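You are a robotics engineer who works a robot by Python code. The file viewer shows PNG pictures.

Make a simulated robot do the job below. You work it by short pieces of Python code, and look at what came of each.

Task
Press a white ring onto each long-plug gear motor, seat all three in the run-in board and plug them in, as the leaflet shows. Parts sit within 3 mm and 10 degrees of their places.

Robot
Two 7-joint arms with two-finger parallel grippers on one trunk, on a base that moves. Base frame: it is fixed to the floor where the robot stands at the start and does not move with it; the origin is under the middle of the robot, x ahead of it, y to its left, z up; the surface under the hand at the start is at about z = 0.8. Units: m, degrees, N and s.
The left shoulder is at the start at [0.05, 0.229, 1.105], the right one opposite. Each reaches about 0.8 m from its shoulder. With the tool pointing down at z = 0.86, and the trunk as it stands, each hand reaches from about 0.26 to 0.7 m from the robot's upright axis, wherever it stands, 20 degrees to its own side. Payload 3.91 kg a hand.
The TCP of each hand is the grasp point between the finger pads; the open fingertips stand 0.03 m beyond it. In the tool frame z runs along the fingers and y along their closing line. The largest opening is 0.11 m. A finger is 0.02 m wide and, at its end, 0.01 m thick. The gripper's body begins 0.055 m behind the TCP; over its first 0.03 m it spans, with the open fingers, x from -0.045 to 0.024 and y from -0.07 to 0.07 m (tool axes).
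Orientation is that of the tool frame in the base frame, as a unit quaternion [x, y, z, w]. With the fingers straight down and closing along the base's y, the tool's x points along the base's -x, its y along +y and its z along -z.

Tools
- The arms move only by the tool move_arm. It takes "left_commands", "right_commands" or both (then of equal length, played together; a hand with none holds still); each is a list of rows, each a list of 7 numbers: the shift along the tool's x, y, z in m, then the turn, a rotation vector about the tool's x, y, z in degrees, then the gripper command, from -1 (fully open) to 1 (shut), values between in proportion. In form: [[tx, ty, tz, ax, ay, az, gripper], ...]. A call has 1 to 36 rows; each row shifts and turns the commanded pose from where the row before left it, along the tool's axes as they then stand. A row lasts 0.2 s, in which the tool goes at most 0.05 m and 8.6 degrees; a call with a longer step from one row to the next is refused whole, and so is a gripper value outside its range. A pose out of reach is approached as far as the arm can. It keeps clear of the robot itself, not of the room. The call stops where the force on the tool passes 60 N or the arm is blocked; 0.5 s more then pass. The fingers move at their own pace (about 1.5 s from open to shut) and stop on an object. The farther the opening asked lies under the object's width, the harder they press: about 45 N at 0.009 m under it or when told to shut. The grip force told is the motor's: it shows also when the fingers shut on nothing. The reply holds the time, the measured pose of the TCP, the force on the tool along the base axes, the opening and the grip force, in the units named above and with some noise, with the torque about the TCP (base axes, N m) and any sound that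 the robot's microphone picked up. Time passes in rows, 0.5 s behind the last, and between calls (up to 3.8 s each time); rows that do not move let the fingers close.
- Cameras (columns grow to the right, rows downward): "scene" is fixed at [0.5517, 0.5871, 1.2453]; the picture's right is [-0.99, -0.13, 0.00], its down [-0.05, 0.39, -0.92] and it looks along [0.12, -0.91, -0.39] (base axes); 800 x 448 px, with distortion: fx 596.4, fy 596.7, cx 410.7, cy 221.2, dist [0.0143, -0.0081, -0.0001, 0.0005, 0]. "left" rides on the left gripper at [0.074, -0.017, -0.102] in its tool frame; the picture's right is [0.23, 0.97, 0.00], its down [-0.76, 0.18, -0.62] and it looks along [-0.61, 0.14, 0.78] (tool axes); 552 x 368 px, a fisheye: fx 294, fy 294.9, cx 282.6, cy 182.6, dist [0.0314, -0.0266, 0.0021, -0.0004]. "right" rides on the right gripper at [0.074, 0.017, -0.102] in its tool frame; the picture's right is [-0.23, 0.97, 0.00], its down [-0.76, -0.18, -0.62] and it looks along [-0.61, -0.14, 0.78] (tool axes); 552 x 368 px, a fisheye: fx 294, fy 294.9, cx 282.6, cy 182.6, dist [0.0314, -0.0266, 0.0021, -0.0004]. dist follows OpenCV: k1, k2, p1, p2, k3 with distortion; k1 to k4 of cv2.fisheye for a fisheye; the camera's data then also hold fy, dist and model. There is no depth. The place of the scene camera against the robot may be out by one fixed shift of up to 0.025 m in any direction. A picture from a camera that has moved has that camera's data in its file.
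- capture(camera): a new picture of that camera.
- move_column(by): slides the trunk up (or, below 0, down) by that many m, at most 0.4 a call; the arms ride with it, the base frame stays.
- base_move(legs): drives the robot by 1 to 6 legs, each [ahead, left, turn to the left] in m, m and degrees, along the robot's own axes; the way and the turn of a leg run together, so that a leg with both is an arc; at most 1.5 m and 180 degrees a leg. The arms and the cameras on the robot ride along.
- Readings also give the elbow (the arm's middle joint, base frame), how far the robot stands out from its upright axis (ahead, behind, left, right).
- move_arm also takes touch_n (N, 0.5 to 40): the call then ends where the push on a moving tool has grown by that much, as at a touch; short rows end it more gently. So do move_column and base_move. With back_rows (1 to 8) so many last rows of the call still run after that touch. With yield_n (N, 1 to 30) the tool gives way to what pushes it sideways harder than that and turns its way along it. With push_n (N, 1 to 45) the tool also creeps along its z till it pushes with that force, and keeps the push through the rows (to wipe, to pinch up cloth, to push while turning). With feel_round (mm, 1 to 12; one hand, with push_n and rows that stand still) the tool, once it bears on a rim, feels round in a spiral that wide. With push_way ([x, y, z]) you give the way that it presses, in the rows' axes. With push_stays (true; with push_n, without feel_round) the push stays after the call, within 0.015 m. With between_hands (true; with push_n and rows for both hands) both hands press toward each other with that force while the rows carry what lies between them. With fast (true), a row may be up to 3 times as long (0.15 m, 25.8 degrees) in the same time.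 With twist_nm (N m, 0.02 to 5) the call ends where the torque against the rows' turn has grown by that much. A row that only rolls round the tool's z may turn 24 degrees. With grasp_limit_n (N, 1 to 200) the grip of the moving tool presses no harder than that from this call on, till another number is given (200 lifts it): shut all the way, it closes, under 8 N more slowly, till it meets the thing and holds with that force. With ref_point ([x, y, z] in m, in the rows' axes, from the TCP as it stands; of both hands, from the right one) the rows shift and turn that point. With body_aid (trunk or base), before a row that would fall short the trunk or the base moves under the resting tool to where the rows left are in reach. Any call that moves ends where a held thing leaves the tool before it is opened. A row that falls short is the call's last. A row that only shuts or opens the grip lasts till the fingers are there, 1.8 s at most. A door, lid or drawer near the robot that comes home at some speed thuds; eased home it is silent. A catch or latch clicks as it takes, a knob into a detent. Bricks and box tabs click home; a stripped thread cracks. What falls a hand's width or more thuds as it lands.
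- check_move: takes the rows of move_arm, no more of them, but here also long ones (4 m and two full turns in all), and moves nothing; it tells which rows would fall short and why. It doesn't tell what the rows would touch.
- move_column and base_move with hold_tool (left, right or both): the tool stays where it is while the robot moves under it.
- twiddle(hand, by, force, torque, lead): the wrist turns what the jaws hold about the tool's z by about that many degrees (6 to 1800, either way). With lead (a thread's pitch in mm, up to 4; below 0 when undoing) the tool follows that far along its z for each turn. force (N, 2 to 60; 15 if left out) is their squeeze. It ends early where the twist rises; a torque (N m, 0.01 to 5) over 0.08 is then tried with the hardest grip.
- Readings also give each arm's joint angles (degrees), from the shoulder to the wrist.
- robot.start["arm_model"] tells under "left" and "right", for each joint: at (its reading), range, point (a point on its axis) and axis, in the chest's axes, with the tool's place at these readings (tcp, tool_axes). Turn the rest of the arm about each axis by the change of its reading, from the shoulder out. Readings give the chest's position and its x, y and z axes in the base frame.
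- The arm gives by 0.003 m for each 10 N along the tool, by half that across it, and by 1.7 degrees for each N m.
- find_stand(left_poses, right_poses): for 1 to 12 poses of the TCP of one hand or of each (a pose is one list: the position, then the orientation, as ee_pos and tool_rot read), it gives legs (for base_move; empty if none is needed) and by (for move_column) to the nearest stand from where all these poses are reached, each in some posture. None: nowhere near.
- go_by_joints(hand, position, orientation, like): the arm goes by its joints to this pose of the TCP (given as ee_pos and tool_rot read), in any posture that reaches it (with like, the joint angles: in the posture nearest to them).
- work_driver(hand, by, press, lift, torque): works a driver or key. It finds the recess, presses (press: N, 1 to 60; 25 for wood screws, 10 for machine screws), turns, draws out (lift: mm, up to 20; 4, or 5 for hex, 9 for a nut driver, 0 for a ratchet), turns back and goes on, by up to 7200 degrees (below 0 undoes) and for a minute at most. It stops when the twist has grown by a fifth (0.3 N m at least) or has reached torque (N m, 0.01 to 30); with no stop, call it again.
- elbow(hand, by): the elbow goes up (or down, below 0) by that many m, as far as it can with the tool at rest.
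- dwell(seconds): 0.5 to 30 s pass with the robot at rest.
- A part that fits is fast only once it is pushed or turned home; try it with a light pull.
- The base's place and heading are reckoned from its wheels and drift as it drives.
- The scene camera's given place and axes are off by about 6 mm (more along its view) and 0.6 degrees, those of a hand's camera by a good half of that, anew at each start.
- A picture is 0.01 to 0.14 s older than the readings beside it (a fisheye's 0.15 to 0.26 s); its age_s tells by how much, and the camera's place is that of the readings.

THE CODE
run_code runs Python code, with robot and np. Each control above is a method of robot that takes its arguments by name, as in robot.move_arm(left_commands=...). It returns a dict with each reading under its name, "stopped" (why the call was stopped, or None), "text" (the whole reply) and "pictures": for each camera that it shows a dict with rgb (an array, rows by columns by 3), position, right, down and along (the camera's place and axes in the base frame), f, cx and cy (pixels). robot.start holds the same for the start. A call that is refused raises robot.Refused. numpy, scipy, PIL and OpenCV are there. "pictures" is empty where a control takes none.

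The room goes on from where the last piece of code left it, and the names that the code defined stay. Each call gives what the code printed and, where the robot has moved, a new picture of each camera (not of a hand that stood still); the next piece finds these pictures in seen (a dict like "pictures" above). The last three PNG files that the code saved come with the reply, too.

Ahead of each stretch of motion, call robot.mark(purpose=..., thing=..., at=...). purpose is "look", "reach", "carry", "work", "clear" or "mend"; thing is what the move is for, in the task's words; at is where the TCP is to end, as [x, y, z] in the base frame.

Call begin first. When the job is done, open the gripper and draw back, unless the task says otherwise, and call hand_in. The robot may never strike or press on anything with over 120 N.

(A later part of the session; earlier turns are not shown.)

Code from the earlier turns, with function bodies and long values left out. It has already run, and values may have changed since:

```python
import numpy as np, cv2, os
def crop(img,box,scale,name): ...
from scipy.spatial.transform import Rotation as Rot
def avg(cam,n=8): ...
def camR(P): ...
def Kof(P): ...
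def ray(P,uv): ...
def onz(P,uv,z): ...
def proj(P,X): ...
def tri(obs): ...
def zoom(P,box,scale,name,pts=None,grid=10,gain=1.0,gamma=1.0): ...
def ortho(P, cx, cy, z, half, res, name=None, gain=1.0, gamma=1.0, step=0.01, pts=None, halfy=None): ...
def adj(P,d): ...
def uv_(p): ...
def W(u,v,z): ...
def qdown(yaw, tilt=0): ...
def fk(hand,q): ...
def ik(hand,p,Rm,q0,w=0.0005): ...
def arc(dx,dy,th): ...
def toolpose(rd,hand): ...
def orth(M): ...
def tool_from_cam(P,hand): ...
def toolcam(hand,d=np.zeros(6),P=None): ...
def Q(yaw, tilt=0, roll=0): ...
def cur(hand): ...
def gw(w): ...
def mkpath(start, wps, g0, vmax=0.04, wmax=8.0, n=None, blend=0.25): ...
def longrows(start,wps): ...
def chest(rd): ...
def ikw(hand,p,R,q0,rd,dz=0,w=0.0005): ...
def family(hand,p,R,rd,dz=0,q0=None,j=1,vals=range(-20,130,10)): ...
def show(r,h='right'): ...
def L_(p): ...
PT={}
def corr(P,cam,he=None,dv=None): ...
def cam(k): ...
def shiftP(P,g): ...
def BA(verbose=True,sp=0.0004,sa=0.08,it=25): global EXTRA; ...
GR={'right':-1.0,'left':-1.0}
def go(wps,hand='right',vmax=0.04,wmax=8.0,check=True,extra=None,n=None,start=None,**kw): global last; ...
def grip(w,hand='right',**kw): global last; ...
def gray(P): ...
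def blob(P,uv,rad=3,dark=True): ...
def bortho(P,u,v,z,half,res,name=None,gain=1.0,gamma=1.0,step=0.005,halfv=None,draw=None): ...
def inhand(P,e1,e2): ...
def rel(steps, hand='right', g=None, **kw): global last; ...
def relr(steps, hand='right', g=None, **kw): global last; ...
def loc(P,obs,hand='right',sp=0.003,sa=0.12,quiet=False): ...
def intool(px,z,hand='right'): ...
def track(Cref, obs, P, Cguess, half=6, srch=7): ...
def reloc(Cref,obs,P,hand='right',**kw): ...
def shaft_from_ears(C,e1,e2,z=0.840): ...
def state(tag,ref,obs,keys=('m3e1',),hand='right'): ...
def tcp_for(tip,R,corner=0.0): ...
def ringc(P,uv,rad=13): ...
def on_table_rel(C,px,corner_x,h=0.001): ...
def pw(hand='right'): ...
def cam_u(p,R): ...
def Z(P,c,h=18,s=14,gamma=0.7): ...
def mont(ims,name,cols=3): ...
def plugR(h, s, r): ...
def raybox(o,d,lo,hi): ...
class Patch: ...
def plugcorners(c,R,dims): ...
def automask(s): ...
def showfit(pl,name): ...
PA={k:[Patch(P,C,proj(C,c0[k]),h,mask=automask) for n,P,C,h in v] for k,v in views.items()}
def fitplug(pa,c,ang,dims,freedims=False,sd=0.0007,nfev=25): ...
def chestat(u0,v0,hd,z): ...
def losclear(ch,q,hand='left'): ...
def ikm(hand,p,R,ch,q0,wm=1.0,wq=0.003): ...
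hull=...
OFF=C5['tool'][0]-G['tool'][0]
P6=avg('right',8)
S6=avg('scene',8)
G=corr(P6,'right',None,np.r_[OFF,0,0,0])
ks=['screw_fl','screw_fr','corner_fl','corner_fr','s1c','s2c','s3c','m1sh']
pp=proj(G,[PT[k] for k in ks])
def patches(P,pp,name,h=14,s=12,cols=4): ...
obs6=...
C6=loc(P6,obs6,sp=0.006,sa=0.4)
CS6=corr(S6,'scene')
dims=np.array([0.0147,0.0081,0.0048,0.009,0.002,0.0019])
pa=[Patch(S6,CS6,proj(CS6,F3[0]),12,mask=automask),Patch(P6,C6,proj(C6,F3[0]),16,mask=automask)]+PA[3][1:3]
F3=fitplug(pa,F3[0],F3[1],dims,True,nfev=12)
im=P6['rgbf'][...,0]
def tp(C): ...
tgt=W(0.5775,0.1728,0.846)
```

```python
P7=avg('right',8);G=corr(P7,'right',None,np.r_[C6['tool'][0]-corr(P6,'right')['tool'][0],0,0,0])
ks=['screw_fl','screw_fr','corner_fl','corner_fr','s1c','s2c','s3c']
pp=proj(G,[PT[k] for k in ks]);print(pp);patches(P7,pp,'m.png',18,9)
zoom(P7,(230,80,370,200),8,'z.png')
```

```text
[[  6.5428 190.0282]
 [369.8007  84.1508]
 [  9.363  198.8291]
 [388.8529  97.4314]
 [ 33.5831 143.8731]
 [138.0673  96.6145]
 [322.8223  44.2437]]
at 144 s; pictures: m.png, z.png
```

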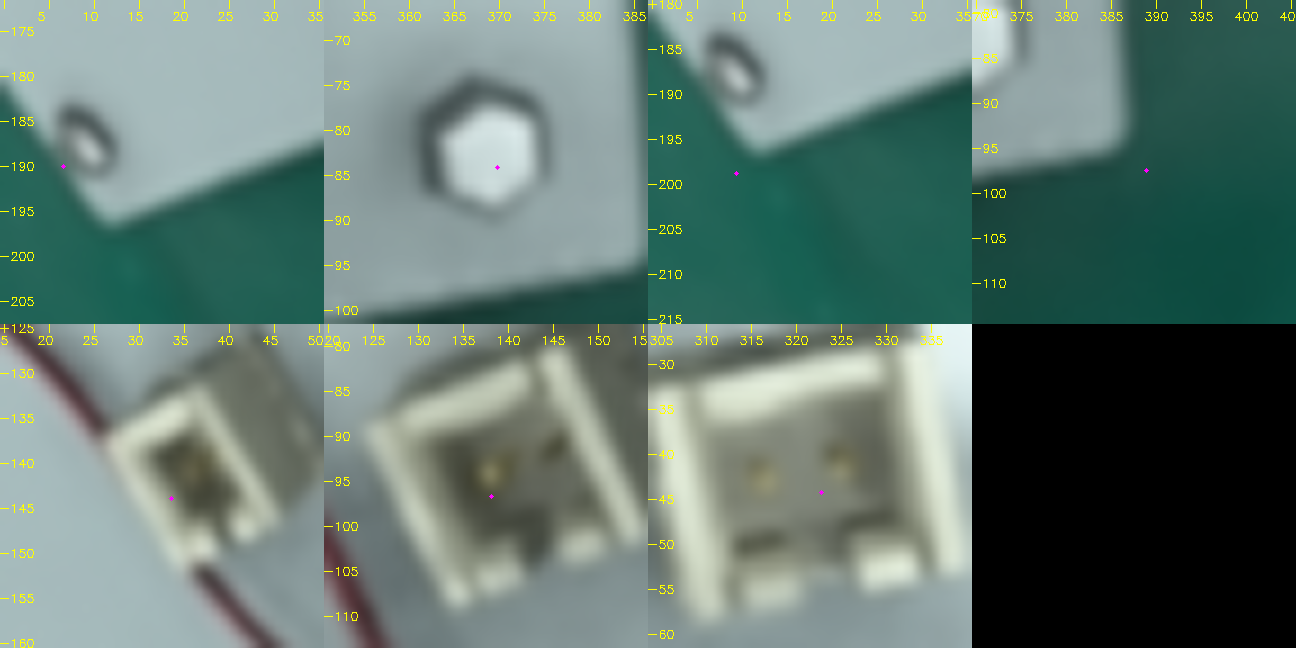

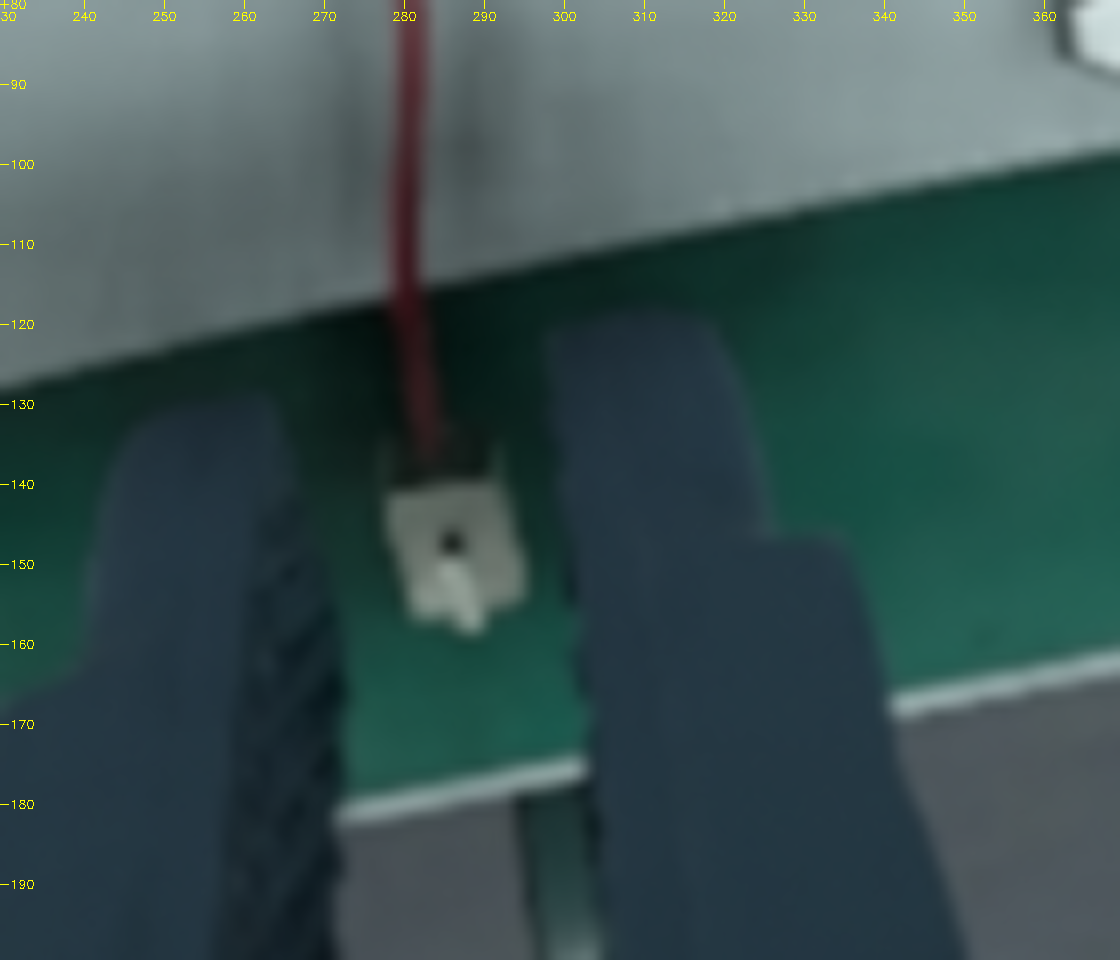

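```python
def here(ref,obs,P=None,n=8,sp=0.006,sa=0.3,off=None):
    P=P or avg('right',n);G=corr(P,'right',None,np.r_[OFF if off is None else off,0,0,0])
    o=track(ref,obs,P,G,srch=9);G=loc(P,o,quiet=True,sp=sp,sa=sa);o=track(ref,obs,P,G,srch=3);print(len(o),'of',len(obs),end=' ')
    C=loc(P,o,sp=sp,sa=sa);print('TRUE',uv_(C['tool'][0]));return C,o
OFF=W(0.0035,0,0)
C7,o7=here(C6,obs6,P7);print(o7)
print(uv_(np.degrees((tp(C7)[1]*Q(-180).inv()).as_rotvec())))
p,R=tp(C7)
fc=np.array([[x,y,0.03] for x in(-.01,.01) for y in(-.0089,.0089,-.018,.018)])
zoom(P7,(230,80,370,200),8,'z.png',pts=np.r_[proj(C7,p+R.apply(fc)),proj(C7,plugcorners(F3[0],plugR(*F3[1]),F3[2])),proj(C7,[W(0.5885,v,0.8105) for v in np.arange(0.14,0.2,0.005)])],gamma=0.7)
```

```text
5 of 7 dv mm [ 3.8242 -0.2219  2.2405] [ 0.1494 -0.1273 -0.0714] rms 0.42 {'corner_fl': (np.float64(-0.1), np.float64(-1.0))}
TRUE [0.5782 0.1717 0.8484]
{'screw_fl': (np.float64(9.249519487504891), np.float64(187.0747101224466)), 'screw_fr': (np.float64(368.83484972305087), np.float64(82.27284408531726)), 'corner_fl': (np.float64(11.724755865778413), np.float64(197.4588220404817)), 'corner_fr': (np.float64(387.14434582979646), np.float64(95.43344097751891)), 's1c': (np.float64(36.17082680969805), np.float64(141.17938413371988))}
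[-0.0101  0.3643  0.014 ]
at 144 s; pictures: z.png
```

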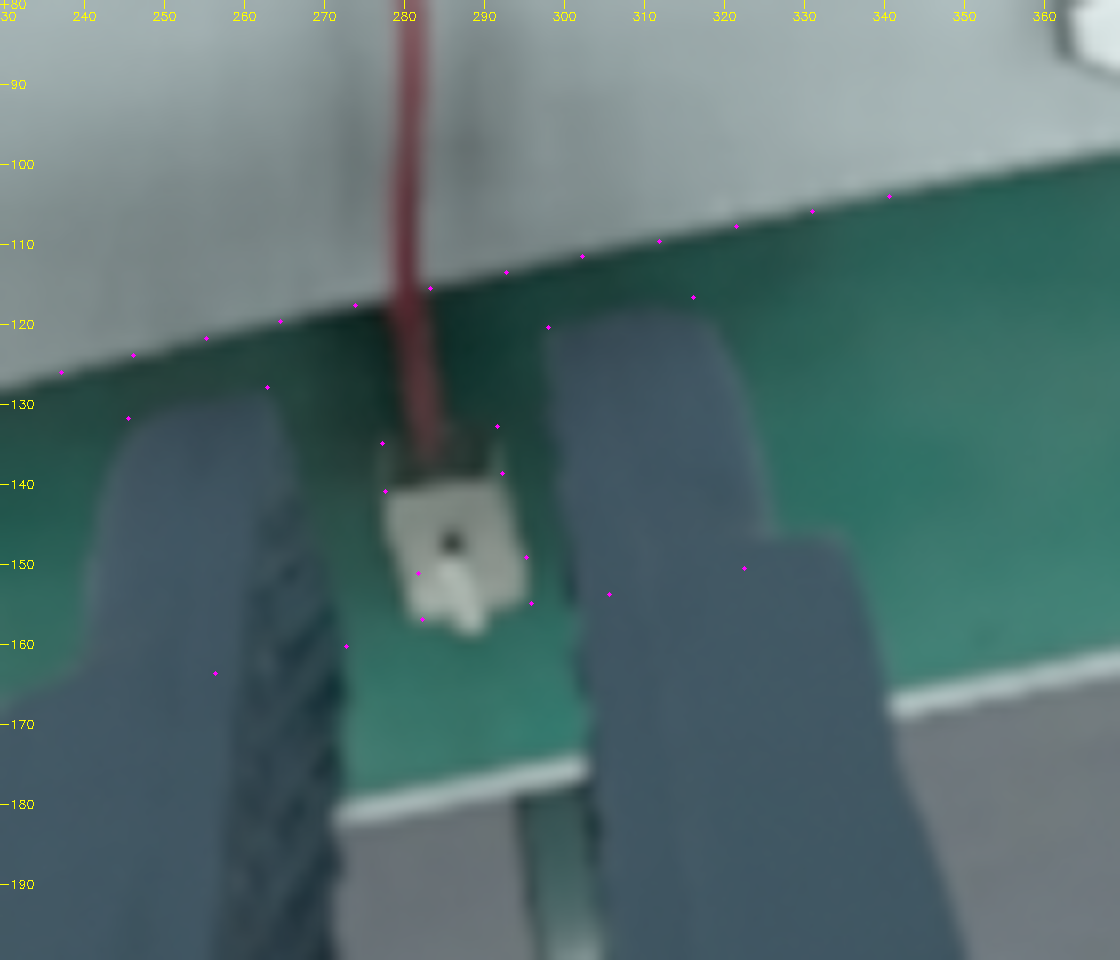

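```python
o7.update({'s2c':(139.8,94.9),'s3c':(321.5,42.8)})
C7=loc(P7,o7,sp=0.006,sa=0.3);p,R=tp(C7);print(uv_(p))
d=np.array([0.5776,0.1729,0.8327])-uv_(p);print(d)
r=relr([(d[0]*0.7,d[1]*0.7,d[2]*0.25),(d[0]*0.3,d[1]*0.3,d[2]*0.25),(0,0,d[2]*0.25),(0,0,d[2]*0.15),(0,0,d[2]*0.1)],touch_n=3)
```

```text
dv mm [ 3.6751 -0.4773  1.8306] [ 0.2752 -0.1783 -0.1405] rms 0.37 {'corner_fl': (np.float64(0.0), np.float64(-1.0))}
[0.578  0.1715 0.848 ]
[-0.0004  0.0014 -0.0153]
{'stopped': None, 'right_ee_pos': [0.5943, -0.0806, 0.8302], 'right_force': [0.0, -1.0, -0.1], 'right_moment': [0.01, -0.01, 0.01], 'right_gripper_width': 0.0162, 'right_grip_force': 0.0, 'right_joint angles': [74.2, 31.7, -103.3, 90.5, 75.7, -69.3, -115.7]}
[] [("right joints allow a turn about the tool's z of", [340.0, -50.0])]
at [0.5731 0.1757 0.831 ] moved mm [ -1.22     3.7142 -15.1411] deg [-0.0365 -0.0998 -0.0152]
at 146 s; pictures: scene, right
```

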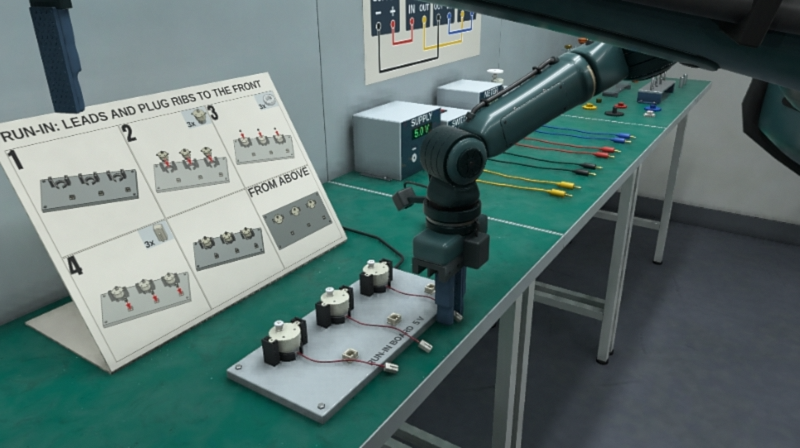

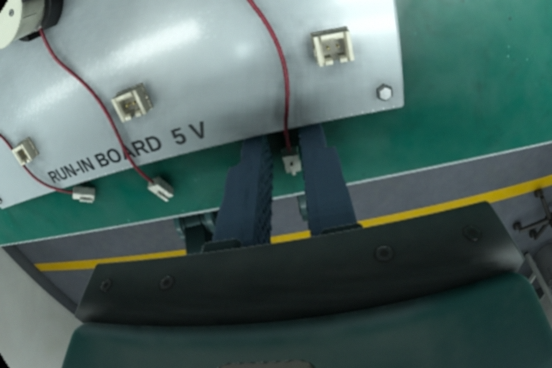

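```python
C8,o8=here(C7,o7);P8=C8;S8=avg('scene',8);CS8=corr(S8,'scene')
p,R=tp(C8);print(uv_(np.degrees((R*Q(-180).inv()).as_rotvec())))
a=zoom(C8,(240,100,340,200),7,None,pts=np.r_[proj(C8,plugcorners(F3[0],plugR(*F3[1]),F3[2])),proj(C8,[W(0.5885,v,0.8105) for v in np.arange(0.14,0.2,0.005)])],gamma=0.7)
b=zoom(S8,(425,285,475,335),14,None,pts=np.r_[proj(CS8,p+R.apply(fc)),],gamma=0.7)
mont([a,b],'m.png',2)
```

```text
4 of 7 dv mm [ 3.7319 -1.3936 -0.5303] [ 0.1687 -0.199   0.0149] rms 0.27 {'screw_fr': (np.float64(-0.6), np.float64(-0.1))}
TRUE [0.5769 0.1743 0.8305]
[0.0004 0.2073 0.0847]
at 146 s; pictures: m.png
```

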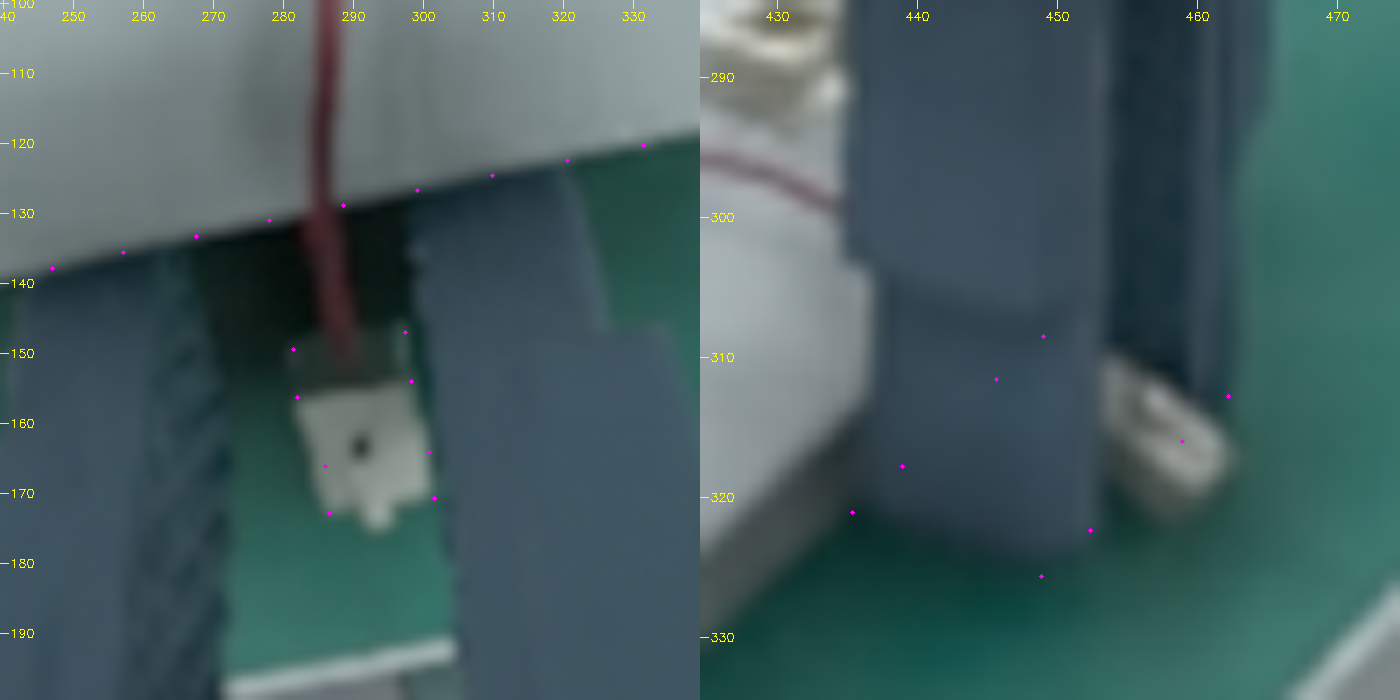

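```python
r=relr([(0.0004,-0.0005,0.0008),(0.0004,-0.0005,0.0008)],touch_n=3)
```

```text
{'stopped': None, 'right_ee_pos': [0.5942, -0.0818, 0.8317], 'right_force': [0.2, -0.9, 0.1], 'right_moment': [0.01, 0.03, -0.03], 'right_gripper_width': 0.0162, 'right_grip_force': 0.1, 'right_joint angles': [74.3, 31.9, -103.2, 90.5, 75.8, -69.4, -115.9]}
[] [("right joints allow a turn about the tool's z of", [340.0, -50.0])]
at [0.5746 0.1739 0.831 ] moved mm [ 1.4589 -1.725  -0.0534] deg [ 0.0971  0.0904 -0.0946]
at 146 s; pictures: scene
```

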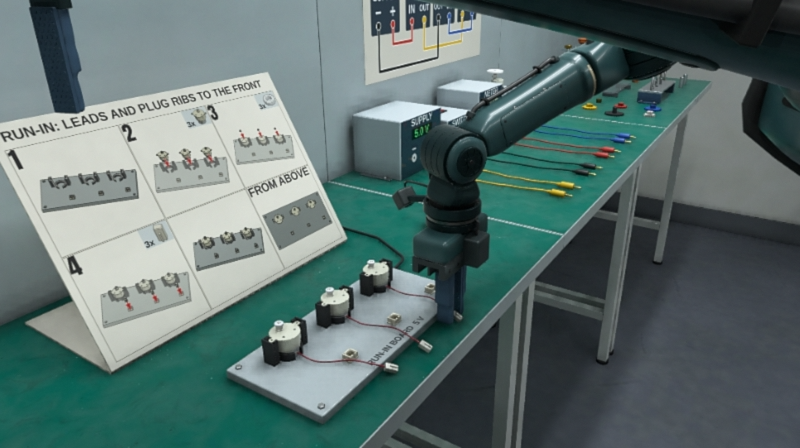

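```python
o8.update({k:tuple(proj(C8,PT[k])) for k in ('s1c','s2c','s3c','screw_fr','corner_fr') if k not in o8})
C9,o9=here(C8,o8)
p,R=tp(C9);print(uv_(np.degrees((R*Q(-180).inv()).as_rotvec())))
```

```text
5 of 5 dv mm [ 2.3141 -0.8317 -0.9106] [ 0.1128 -0.0914  0.0993] rms 0.20 {}
TRUE [0.5769 0.1731 0.8301]
[0.0019 0.3722 0.0749]
at 146 s; pictures: none, as the robot has not moved
```

```python
r=relr([(0.0005,0,0.0011),(0.0005,0,0.0011)])
robot.capture(camera='right');robot.capture(camera='right')
C10,o10=here(C9,o9)
p,R=tp(C10);print(uv_(np.degrees((R*Q(-180).inv()).as_rotvec())))
```

```text
{'stopped': None, 'right_ee_pos': [0.5954, -0.0808, 0.8337], 'right_force': [1.2, 0.6, 0.1], 'right_moment': [-0.01, -0.02, 0.0], 'right_gripper_width': 0.0162, 'right_grip_force': 0.1, 'right_joint angles': [74.5, 31.9, -103.1, 90.5, 76.0, -69.6, -116.0]}
[] [("right joints allow a turn about the tool's z of", [340.0, -50.0])]
at [0.5748 0.1736 0.8333] moved mm [ 0.1792 -0.3284  2.265 ] deg [-0.0309 -0.0198  0.1026]
5 of 5 dv mm [ 2.6582 -0.4569 -0.6991] [ 0.1433 -0.0471  0.0503] rms 0.15 {}
TRUE [0.5774 0.1731 0.8326]
[-0.02    0.4052  0.1285]
at 147 s; pictures: scene
```

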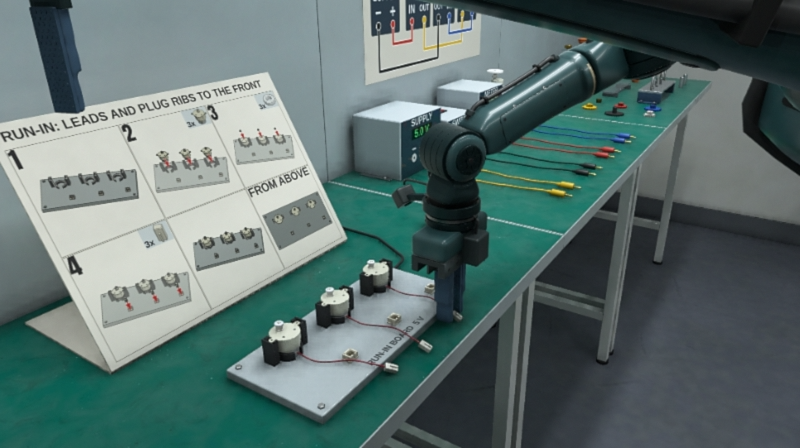

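```python
r=grip(0.0,grasp_limit_n=30)
```

```text
{'stopped': None, 'right_ee_pos': [0.5956, -0.0807, 0.8338], 'right_force': [-0.7, -0.5, 0.1], 'right_moment': [0.01, 0.03, 0.0], 'right_gripper_width': 0.0068, 'right_grip_force': 34.5, 'right_joint angles': [74.5, 31.9, -103.0, 90.5, 76.0, -69.6, -116.0]}
[] [('left_mean force', [-0.12, 0.19, 0.25]), ('right_mean force', [0.13, 0.07, -0.07]), ("right joints allow a turn about the tool's z of", [340.0, -50.0])]
at 148 s; pictures: scene, right
```

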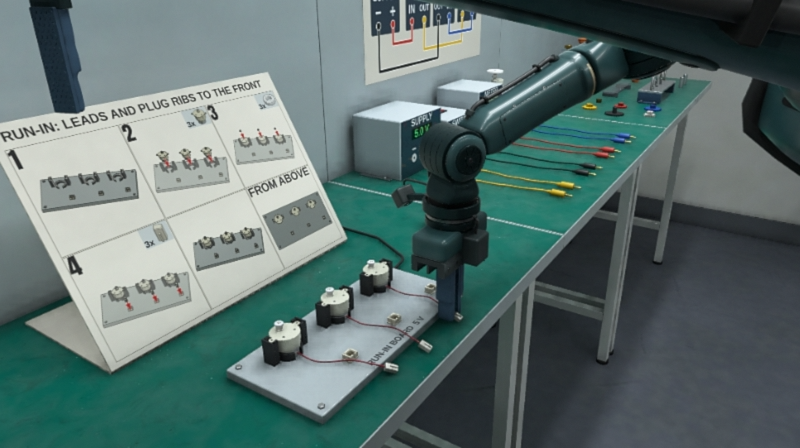

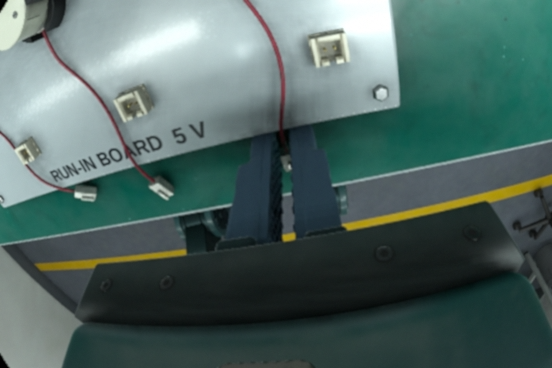

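```python
C11,o11=here(C10,o10);S11=avg('scene',10);CS11=corr(S11,'scene')
p,R=tp(C11)
pc=plugcorners(F3[0],plugR(*F3[1]),F3[2])
a=zoom(C11,(255,120,325,190),10,None,pts=proj(C11,pc),gamma=0.7)
b=zoom(S11,(435,295,470,330),20,None,pts=proj(CS11,pc),gamma=0.7)
mont([a,b],'m.png',2)
```

```text
5 of 5 dv mm [ 2.9997 -0.4705 -0.0889] [ 0.0869 -0.0648  0.0142] rms 0.24 {}
TRUE [0.5779 0.1733 0.8333]
at 148 s; pictures: m.png
```

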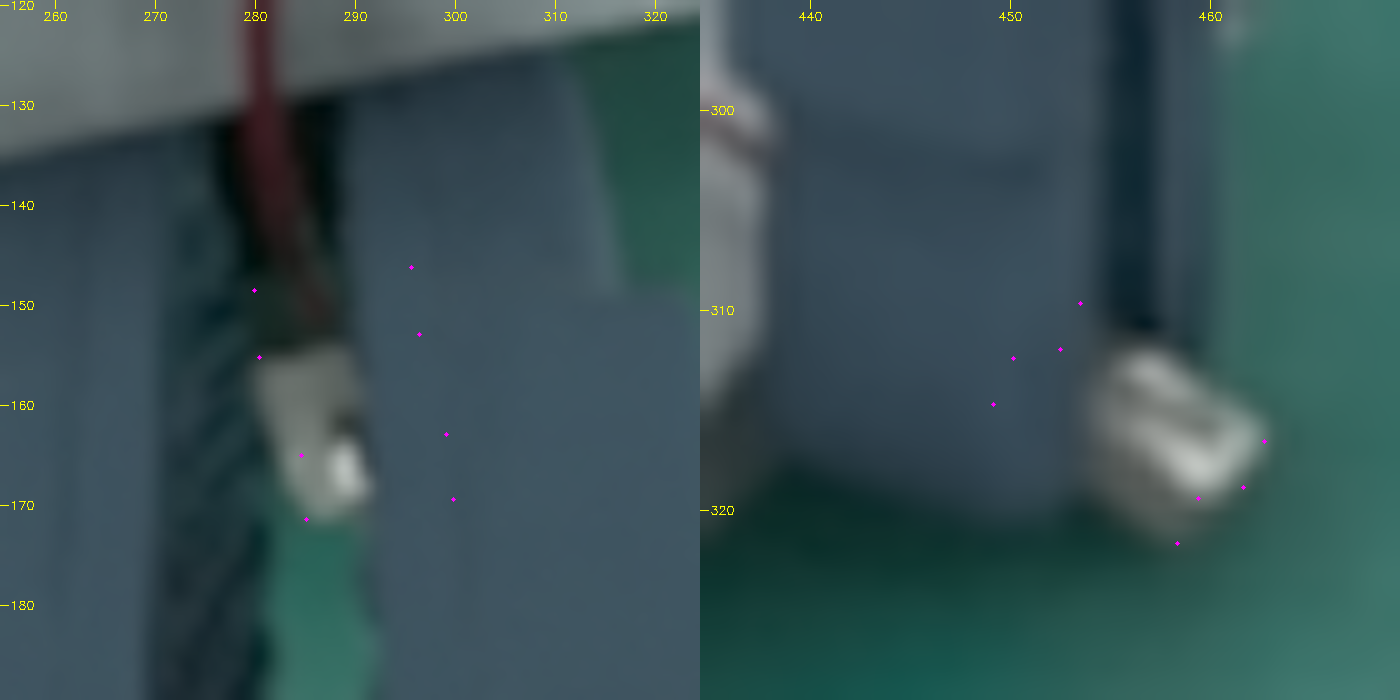

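```python
p,R=tp(C11)
Lp=0.015
def inhand(C,c,slant):
    p,R=tp(C);ct=R.inv().apply(c-p);ct[1]=0
    xt=R.inv().apply(plugR(180,slant,0).apply([1,0,0]));xt[1]=0;xt/=np.linalg.norm(xt)
    zt=np.array([-xt[2],0,xt[0]]);zt*=-np.sign(zt[2]);Rm=np.c_[xt,np.cross(zt,xt),zt]
    return ct+xt*Lp/2,Rot.from_matrix(Rm)
TIP,RP=inhand(C11,F3[0]+W(0.0002,0,0.0004),20.0);print(TIP,RP.as_matrix())
def toolfor(tip,slant,hd=180.35):
    R=plugR(hd,slant,0)*RP.inv();return tip-R.apply(TIP),R
s3=W(0.6233,0.1449,0.818)
g=GR['right']
wps=[(p+W(-0.0005,0,0.02),R,g),toolfor(W(0.592,0.16,0.833),55)+(g,),toolfor(s3+[0,0,0.007],90)+(g,)]
print([uv_(w[0]) for w in wps])
rows=mkpath((p,R),wps,g,vmax=0.015,wmax=6.5)
pp_,RR_=p,R
for row in rows:
    pp_=pp_+RR_.apply(row[:3]);RR_=RR_*Rot.from_rotvec(np.radians(row[3:6]))
    tip=pp_+RR_.apply(TIP);rear=tip-(RR_*RP).apply([Lp,0,0]);H=np.array([uv_(x) for x in pp_+RR_.apply(hull)])
    print(uv_(tip),'lead',np.linalg.norm(rear-W(0.675,0.1755,0.82)).round(4),'finger far',H[2].round(4),'near',H[0].round(4),'body',H[4].round(3))
print(robot.check_move(right_commands=rows)['text'])
```

```text
[-0.0173  0.      0.0306] [[-0.9375  0.     -0.3479]
 [ 0.      1.      0.    ]
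 [ 0.3479  0.     -0.9375]]
[array([0.5774, 0.1733, 0.8533]), array([0.5888, 0.16  , 0.868 ]), array([0.6006, 0.1448, 0.8518])]
[0.5604 0.1732 0.8065] lead 0.1009 finger far [0.5876 0.2033 0.8069] near [0.5676 0.2033 0.8071] body [0.533 0.243 0.892]
[0.5607 0.173  0.8147] lead 0.1003 finger far [0.5879 0.203  0.8155] near [0.5679 0.203  0.8154] body [0.532 0.243 0.9  ]
[0.5632 0.1718 0.8219] lead 0.0984 finger far [0.5904 0.2019 0.8241] near [0.5704 0.2018 0.823 ] body [0.53  0.242 0.906]
[0.5681 0.1697 0.8242] lead 0.0947 finger far [0.5949 0.1998 0.8291] near [0.5751 0.1997 0.826 ] body [0.527 0.24  0.904]
[0.5737 0.1674 0.8257] lead 0.0906 finger far [0.5998 0.1975 0.8334] near [0.5804 0.1974 0.8282] body [0.524 0.237 0.901]
[0.5793 0.1651 0.8275] lead 0.0868 finger far [0.6044 0.1952 0.8379] near [0.5858 0.1951 0.8307] body [0.522 0.235 0.897]
[0.5851 0.1628 0.8298] lead 0.0835 finger far [0.6089 0.1929 0.8428] near [0.5911 0.1928 0.8336] body [0.521 0.232 0.893]
[0.5908 0.1604 0.8313] lead 0.0803 finger far [0.6131 0.1905 0.8468] near [0.5964 0.1904 0.8358] body [0.52  0.23  0.888]
[0.5966 0.1579 0.831 ] lead 0.0769 finger far [0.617  0.188  0.8488] near [0.6016 0.1879 0.8361] body [0.52  0.227 0.879]
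[0.6023 0.1553 0.8292] lead 0.0733 finger far [0.6207 0.1854 0.8491] near [0.6067 0.1853 0.8348] body [0.521 0.225 0.869]
[0.6079 0.1526 0.8276] lead 0.07 finger far [0.6241 0.1827 0.8494] near [0.6117 0.1827 0.8337] body [0.523 0.222 0.859]
[0.6133 0.15   0.8264] lead 0.0673 finger far [0.6271 0.1801 0.8498] near [0.6165 0.18   0.8329] body [0.526 0.219 0.849]
[0.6185 0.1474 0.8255] lead 0.065 finger far [0.6298 0.1775 0.8503] near [0.621  0.1774 0.8323] body [0.529 0.217 0.838]
[0.622  0.1456 0.8251] lead 0.0638 finger far [0.6314 0.1757 0.8506] near [0.6239 0.1756 0.8321] body [0.532 0.215 0.831]
[0.6233 0.1449 0.825 ] lead 0.0633 finger far [0.632  0.175  0.8508] near [0.6251 0.1749 0.832 ] body [0.533 0.214 0.829]
every row is in reach
at 148 s; pictures: scene
```

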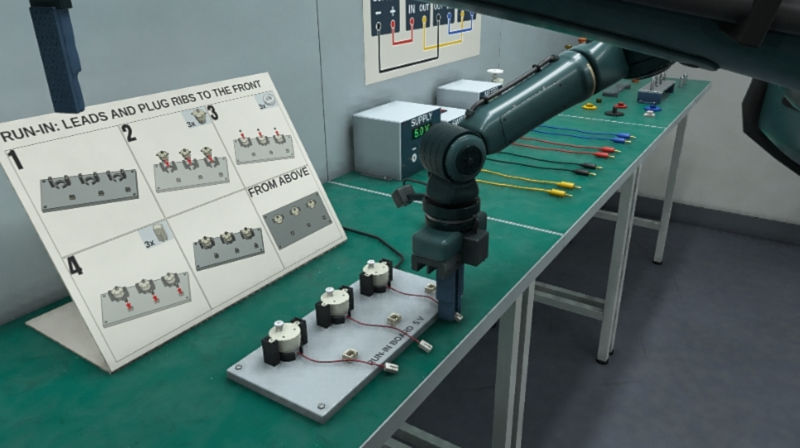

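```python
wps[0]=(p+W(-0.0015,0,0.022),R,g)
robot.mark(purpose='carry',thing='plug of motor 3',at=L_(toolfor(s3+[0,0,-0.006],90)[0]))
r=go(wps,start=(p,R),vmax=0.015,wmax=6.5)
```

```text
{'stopped': None, 'right_ee_pos': [0.6035, -0.1179, 0.8533], 'right_force': [-0.5, -0.1, 0.2], 'right_moment': [-0.02, -0.02, 0.0], 'right_gripper_width': 0.0068, 'right_grip_force': 34.8, 'right_joint angles': [59.5, 40.3, -113.8, 108.3, -25.2, -76.5, -63.1]}
[] [("right joints allow a turn about the tool's z of", [320.0, -130.0])]
rows 15 at [0.5975 0.1453 0.8528] err mm [-3.0944  0.5886  0.9276] deg [-0.0861 -0.0988 -0.0594]
at 151 s; pictures: scene, right
```

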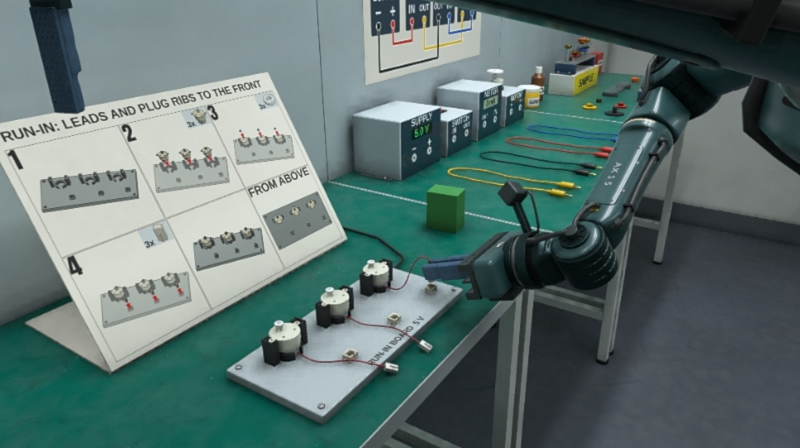

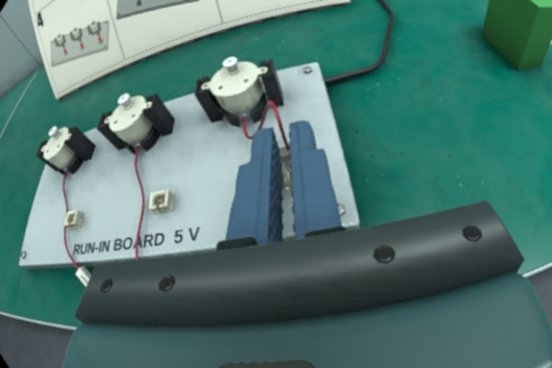

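```python
P12=avg('right',8);S12=avg('scene',10);CS12=corr(S12,'scene')
OFF=W(0.003,-0.0005,0)
G=corr(P12,'right',None,np.r_[OFF,0,0,0]);print(uv_(G['tool'][0]),uv_(np.degrees((tp(G)[1]*wps[-1][1].inv()).as_rotvec())))
ks=[k for k in PT if k[0] in 'hms' or k.startswith('corner')];pp=proj(G,[PT[k] for k in ks])
ok=[i for i in range(len(ks)) if 3<pp[i,0]<549 and 3<pp[i,1]<365];print({ks[i]:tuple(np.round(pp[i],1).tolist()) for i in ok})
zoom(P12,(0,0,552,260),2.6,'z.png',pts=pp[ok],grid=20,gamma=0.8)
zoom(S12,(395,245,475,315),12,'s.png',gamma=0.7)
```

```text
[0.6005 0.1448 0.8528] [-0.0369 -0.1257 -0.0594]
{'screw_rr': (307.7, 73.6), 'corner_rr': (318.5, 66.3), 'corner_rl': (51.1, 148.1), 'screw_rl': (52.0, 151.9), 'screw_fl': (20.4, 255.7), 'corner_fl': (15.8, 266.2), 'screw_fr': (338.2, 213.1), 'corner_fr': (359.6, 227.5), 'h1Rtf': (68.3, 140.6), 'h1Rtr': (74.5, 127.3), 'h1Lbf': (54.7, 172.9), 'h1Lbr': (59.5, 160.3), 'h2Rtf': (151.8, 110.1), 'h2Rtr': (156.0, 95.3), 'h3Lbf': (211.0, 124.7), 'h3Lbr': (212.4, 110.3), 's1c': (68.9, 219.5), 'h1Ltf': (34.0, 155.8), 'h1Ltr': (41.0, 142.6), 'h2Lbr': (122.7, 137.9), 'h2Lbf': (117.6, 151.5), 'm1e1': (42.1, 148.6), 'm1sh': (51.2, 131.2), 'h2Rbf': (171.7, 136.4), 'h3Ltr': (196.8, 81.9), 'h3Ltf': (193.8, 96.0), 's2c': (157.5, 201.9), 'h1Rbf': (90.1, 160.6), 's3c': (295.2, 175.5), 'h2Rbr': (174.1, 121.4), 'm2e2': (147.4, 106.3), 'h3Rtf': (273.0, 75.4), 'm2sh': (122.7, 99.3), 'm3sh': (229.3, 64.8), 'm3e1': (205.0, 88.1), 'm3e2': (262.7, 73.9), 'm1e2': (67.6, 137.2)}
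at 151 s; pictures: z.png, s.png
```

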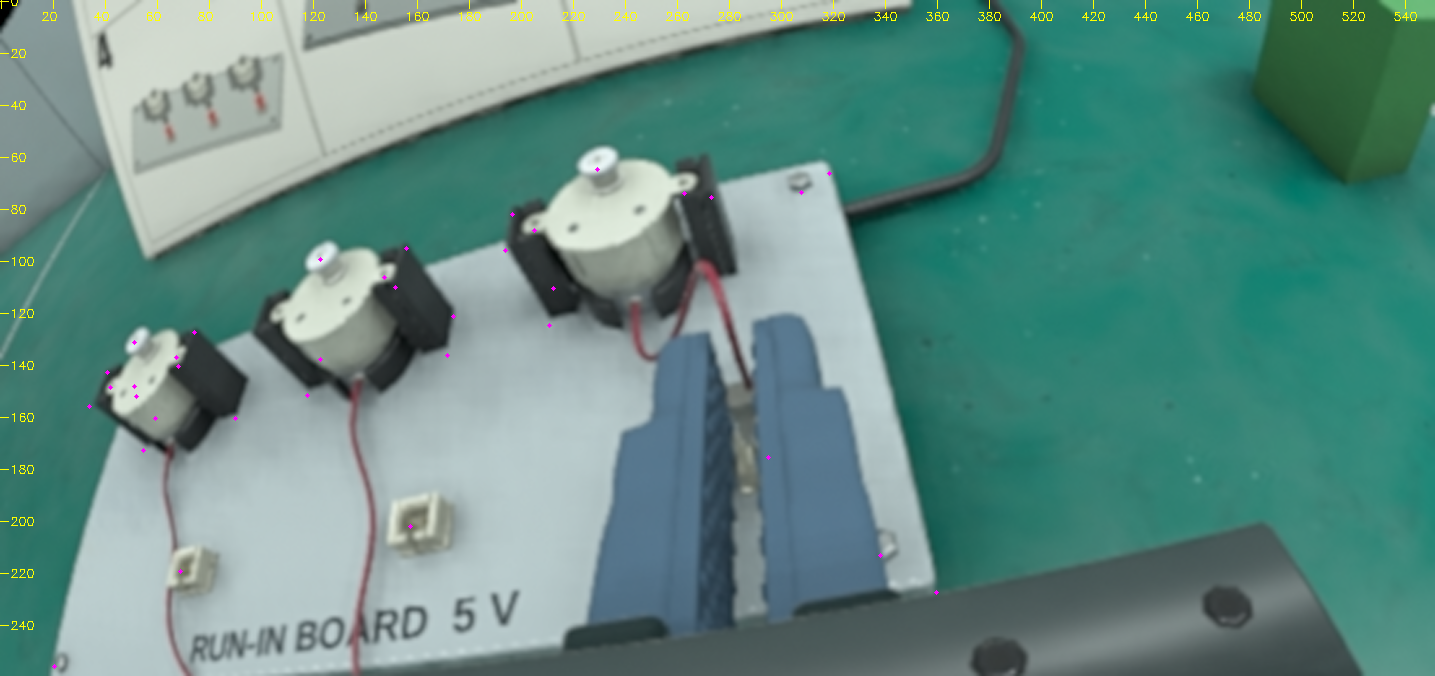

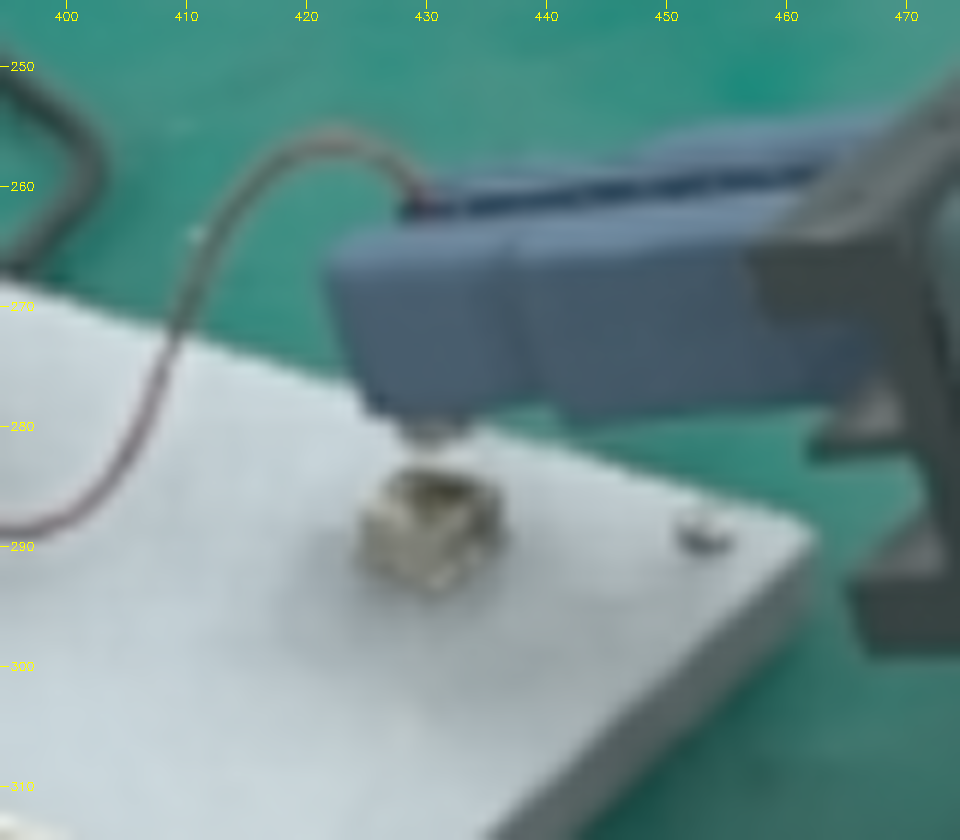

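```python
ks=['screw_rr','corner_rr','screw_fl','corner_fl','s1c','s2c','m3e1','m3e2','m3sh','m2e2','m2sh','screw_fr']
pp=proj(G,[PT[k] for k in ks])+[1,-3];patches(P12,pp,'m.png',15,11)
zoom(P12,(260,130,320,200),14,'z.png',gamma=0.8)
```

```text
at 151 s; pictures: m.png, z.png
```

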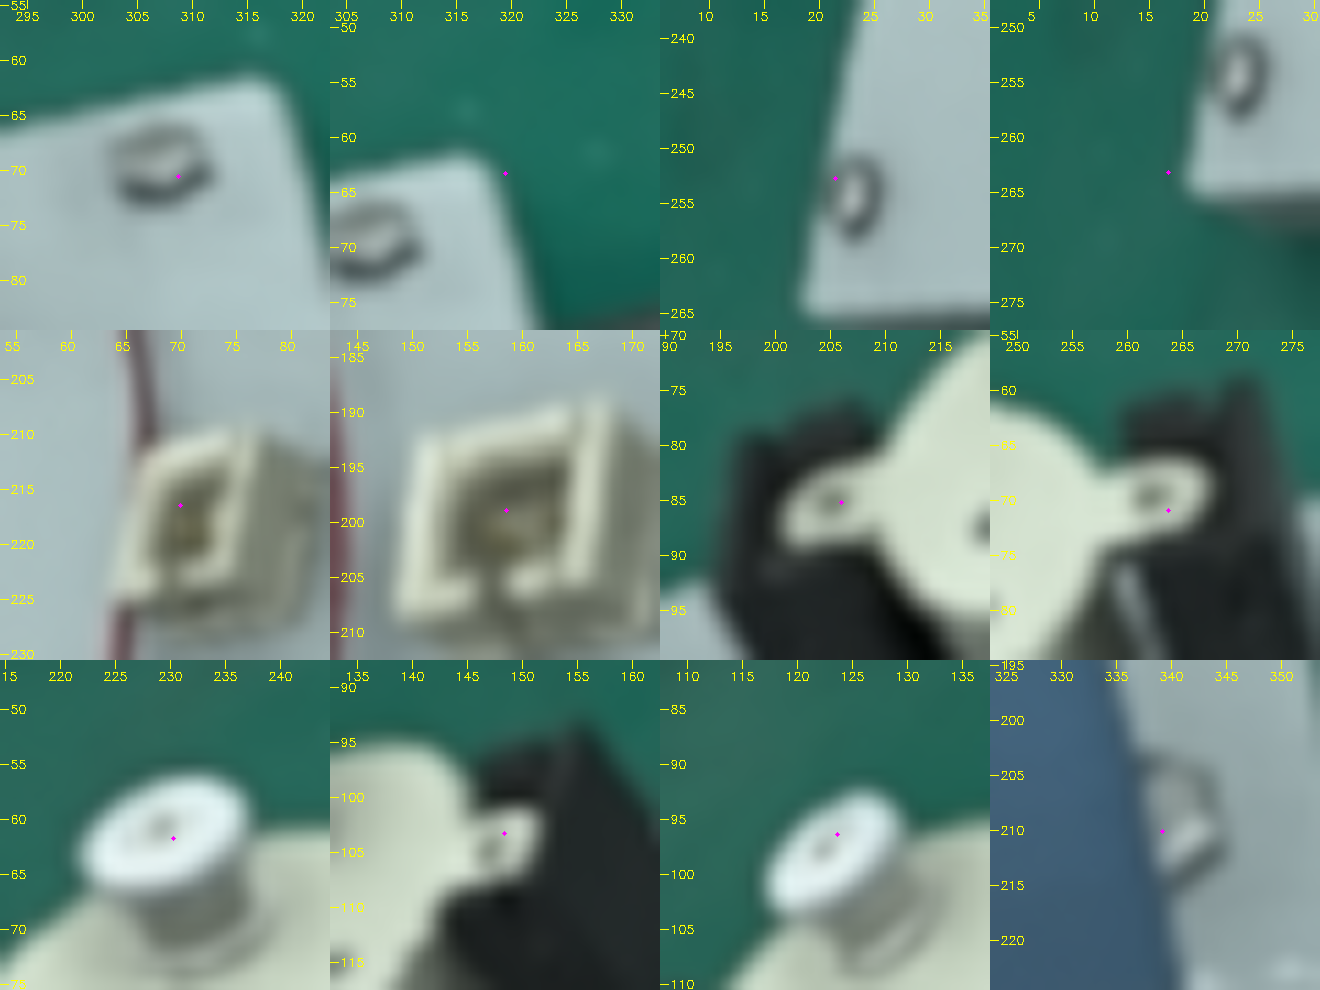

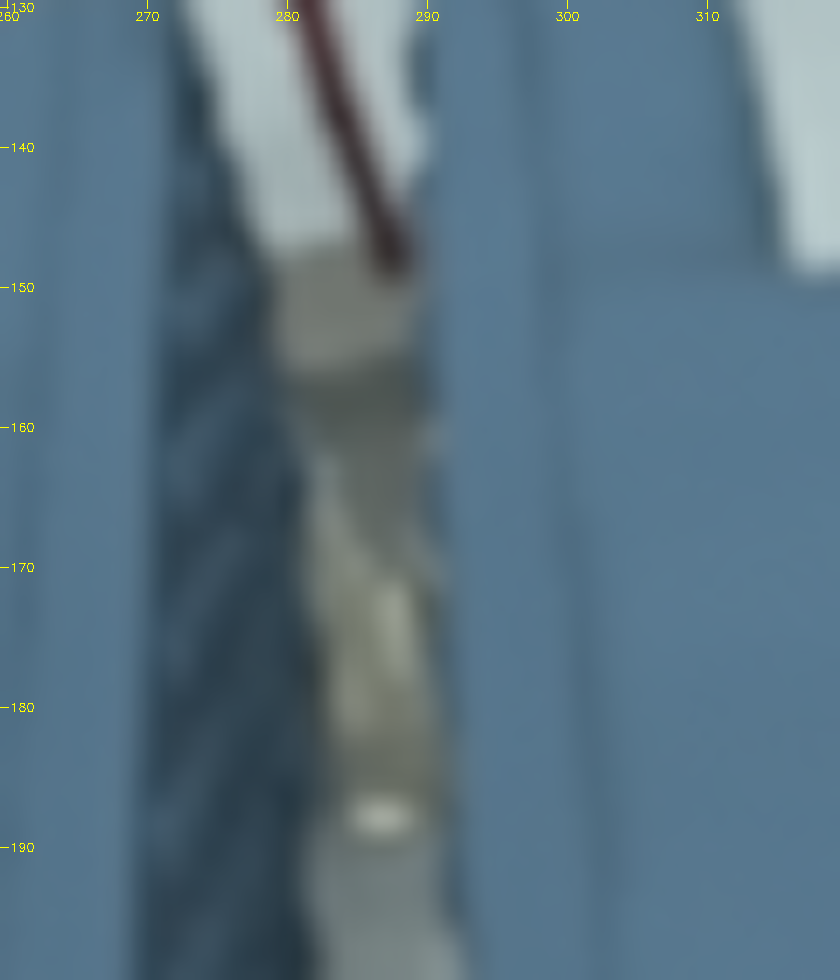

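```python
obs12={'screw_rr':(306.7,68.6),'corner_rr':(318.0,61.0),'screw_fl':(23.0,254.3),'corner_fl':(18.2,265.5),'s1c':(70.5,217.5),'s2c':(158.3,198.8),'m3e1':(205.1,85.2),'m3e2':(262.3,69.7),'m3sh':(229.3,60.8),'m2e2':(146.9,104.7),'m2sh':(122.4,97.8)}
C12=loc(P12,obs12,sp=0.006,sa=0.3)
C12b=loc(P12,{k:v for k,v in obs12.items() if k[0]!='m'},sp=0.006,sa=0.3)
dimsP=np.array([0.015,0.008,0.0047,0.009,0.002,0.0019])
def sockc(s,h=0.0): return np.array([s+W(a*0.0061,b*0.0072,-h) for a in(-1,1) for b in(-1,1)])
def report(C,s,S=None,box=None):
    p,R=tp(C);tip=p+R.apply(TIP);Rp_=R*RP
    print('tip-socket mm',uv_(tip-s)*1000,'rot err',uv_(np.degrees((Rp_*plugR(180.35,90,0).inv()).as_rotvec())))
    pc=plugcorners(tip-Rp_.apply([Lp/2,0,0]),Rp_,dimsP)
    if S is not None:
        CS_=corr(S,'scene');c=proj(CS_,s).astype(int)
        a=zoom(C,(265,135,315,195),12,None,pts=np.r_[proj(C,pc),proj(C,sockc(s))],gamma=0.7)
        b=zoom(S,(c[0]-16,c[1]-22,c[0]+16,c[1]+14),20,None,pts=np.r_[proj(CS_,pc[4:]),proj(CS_,sockc(s)),proj(CS_,p+R.apply([[x,-0.0138,0.03] for x in(-.01,.01)]))],gamma=0.7,grid=5)
        mont([a,b],'m.png',2)
    return uv_(tip-s)
report(C12b,s3);report(C12,s3,S12)
```

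```text
dv mm [ 1.1217 -0.2741 -1.1063] [ 0.9377  0.3215 -0.1419] rms 0.44 {'m3sh': (np.float64(-0.8), np.float64(0.2)), 'm2e2': (np.float64(0.5), np.float64(-1.0)), 'm2sh': (np.float64(0.3), np.float64(-0.6))}
dv mm [ 0.9668 -0.4647 -1.3919] [ 1.0003  0.2725 -0.1319] rms 0.22 {}
tip-socket mm [-2.3808  0.4044  6.3265] rot err [ 0.7572  0.5406 -0.192 ]
tip-socket mm [-2.2346  0.5548  6.6043] rot err [ 0.6799  0.5589 -0.2019]
at 151 s; pictures: m.png
```

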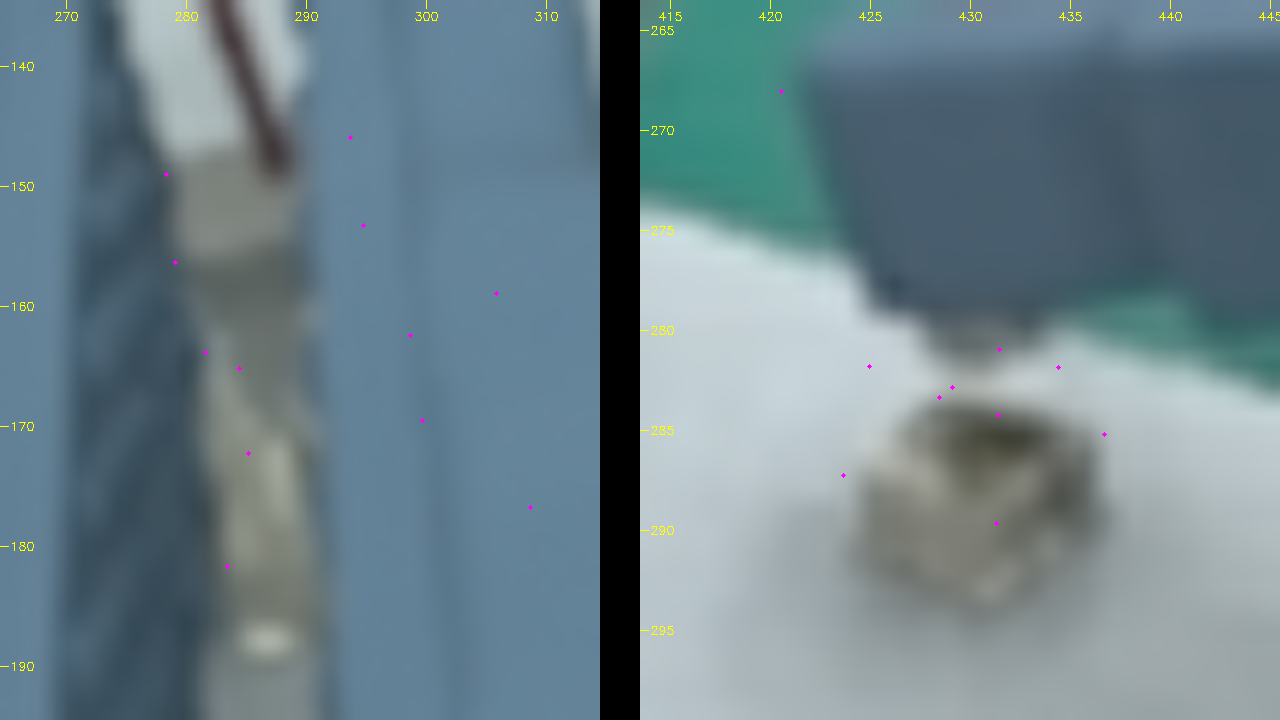

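```python
TIP=TIP+RP.apply([0,0,-0.00065]);dimsP[2]=0.006;dimsP[5]=0.0017
e=report(C12,s3)
pt,Rt=toolfor(s3+[0,0,0.0022],90)
r=go([(pt,Rt,GR['right'])],start=tp(C12),n=3,touch_n=2)
```

```text
tip-socket mm [-1.5847  0.5565  6.5979] rot err [ 0.6799  0.5589 -0.2019]
{'stopped': None, 'right_ee_pos': [0.6049, -0.1205, 0.8483], 'right_force': [0.1, 0.0, -0.1], 'right_moment': [0.01, -0.02, 0.02], 'right_gripper_width': 0.0068, 'right_grip_force': 34.8, 'right_joint angles': [59.0, 39.7, -114.0, 106.7, -26.0, -76.4, -63.0]}
[] [("right joints allow a turn about the tool's z of", [320.0, -130.0])]
rows 3 at [0.6002 0.143  0.8471] err mm [ 0.2321 -1.7579  0.0755] deg [-1.0286 -0.0306 -0.1669]
at 152 s; pictures: scene, right
```

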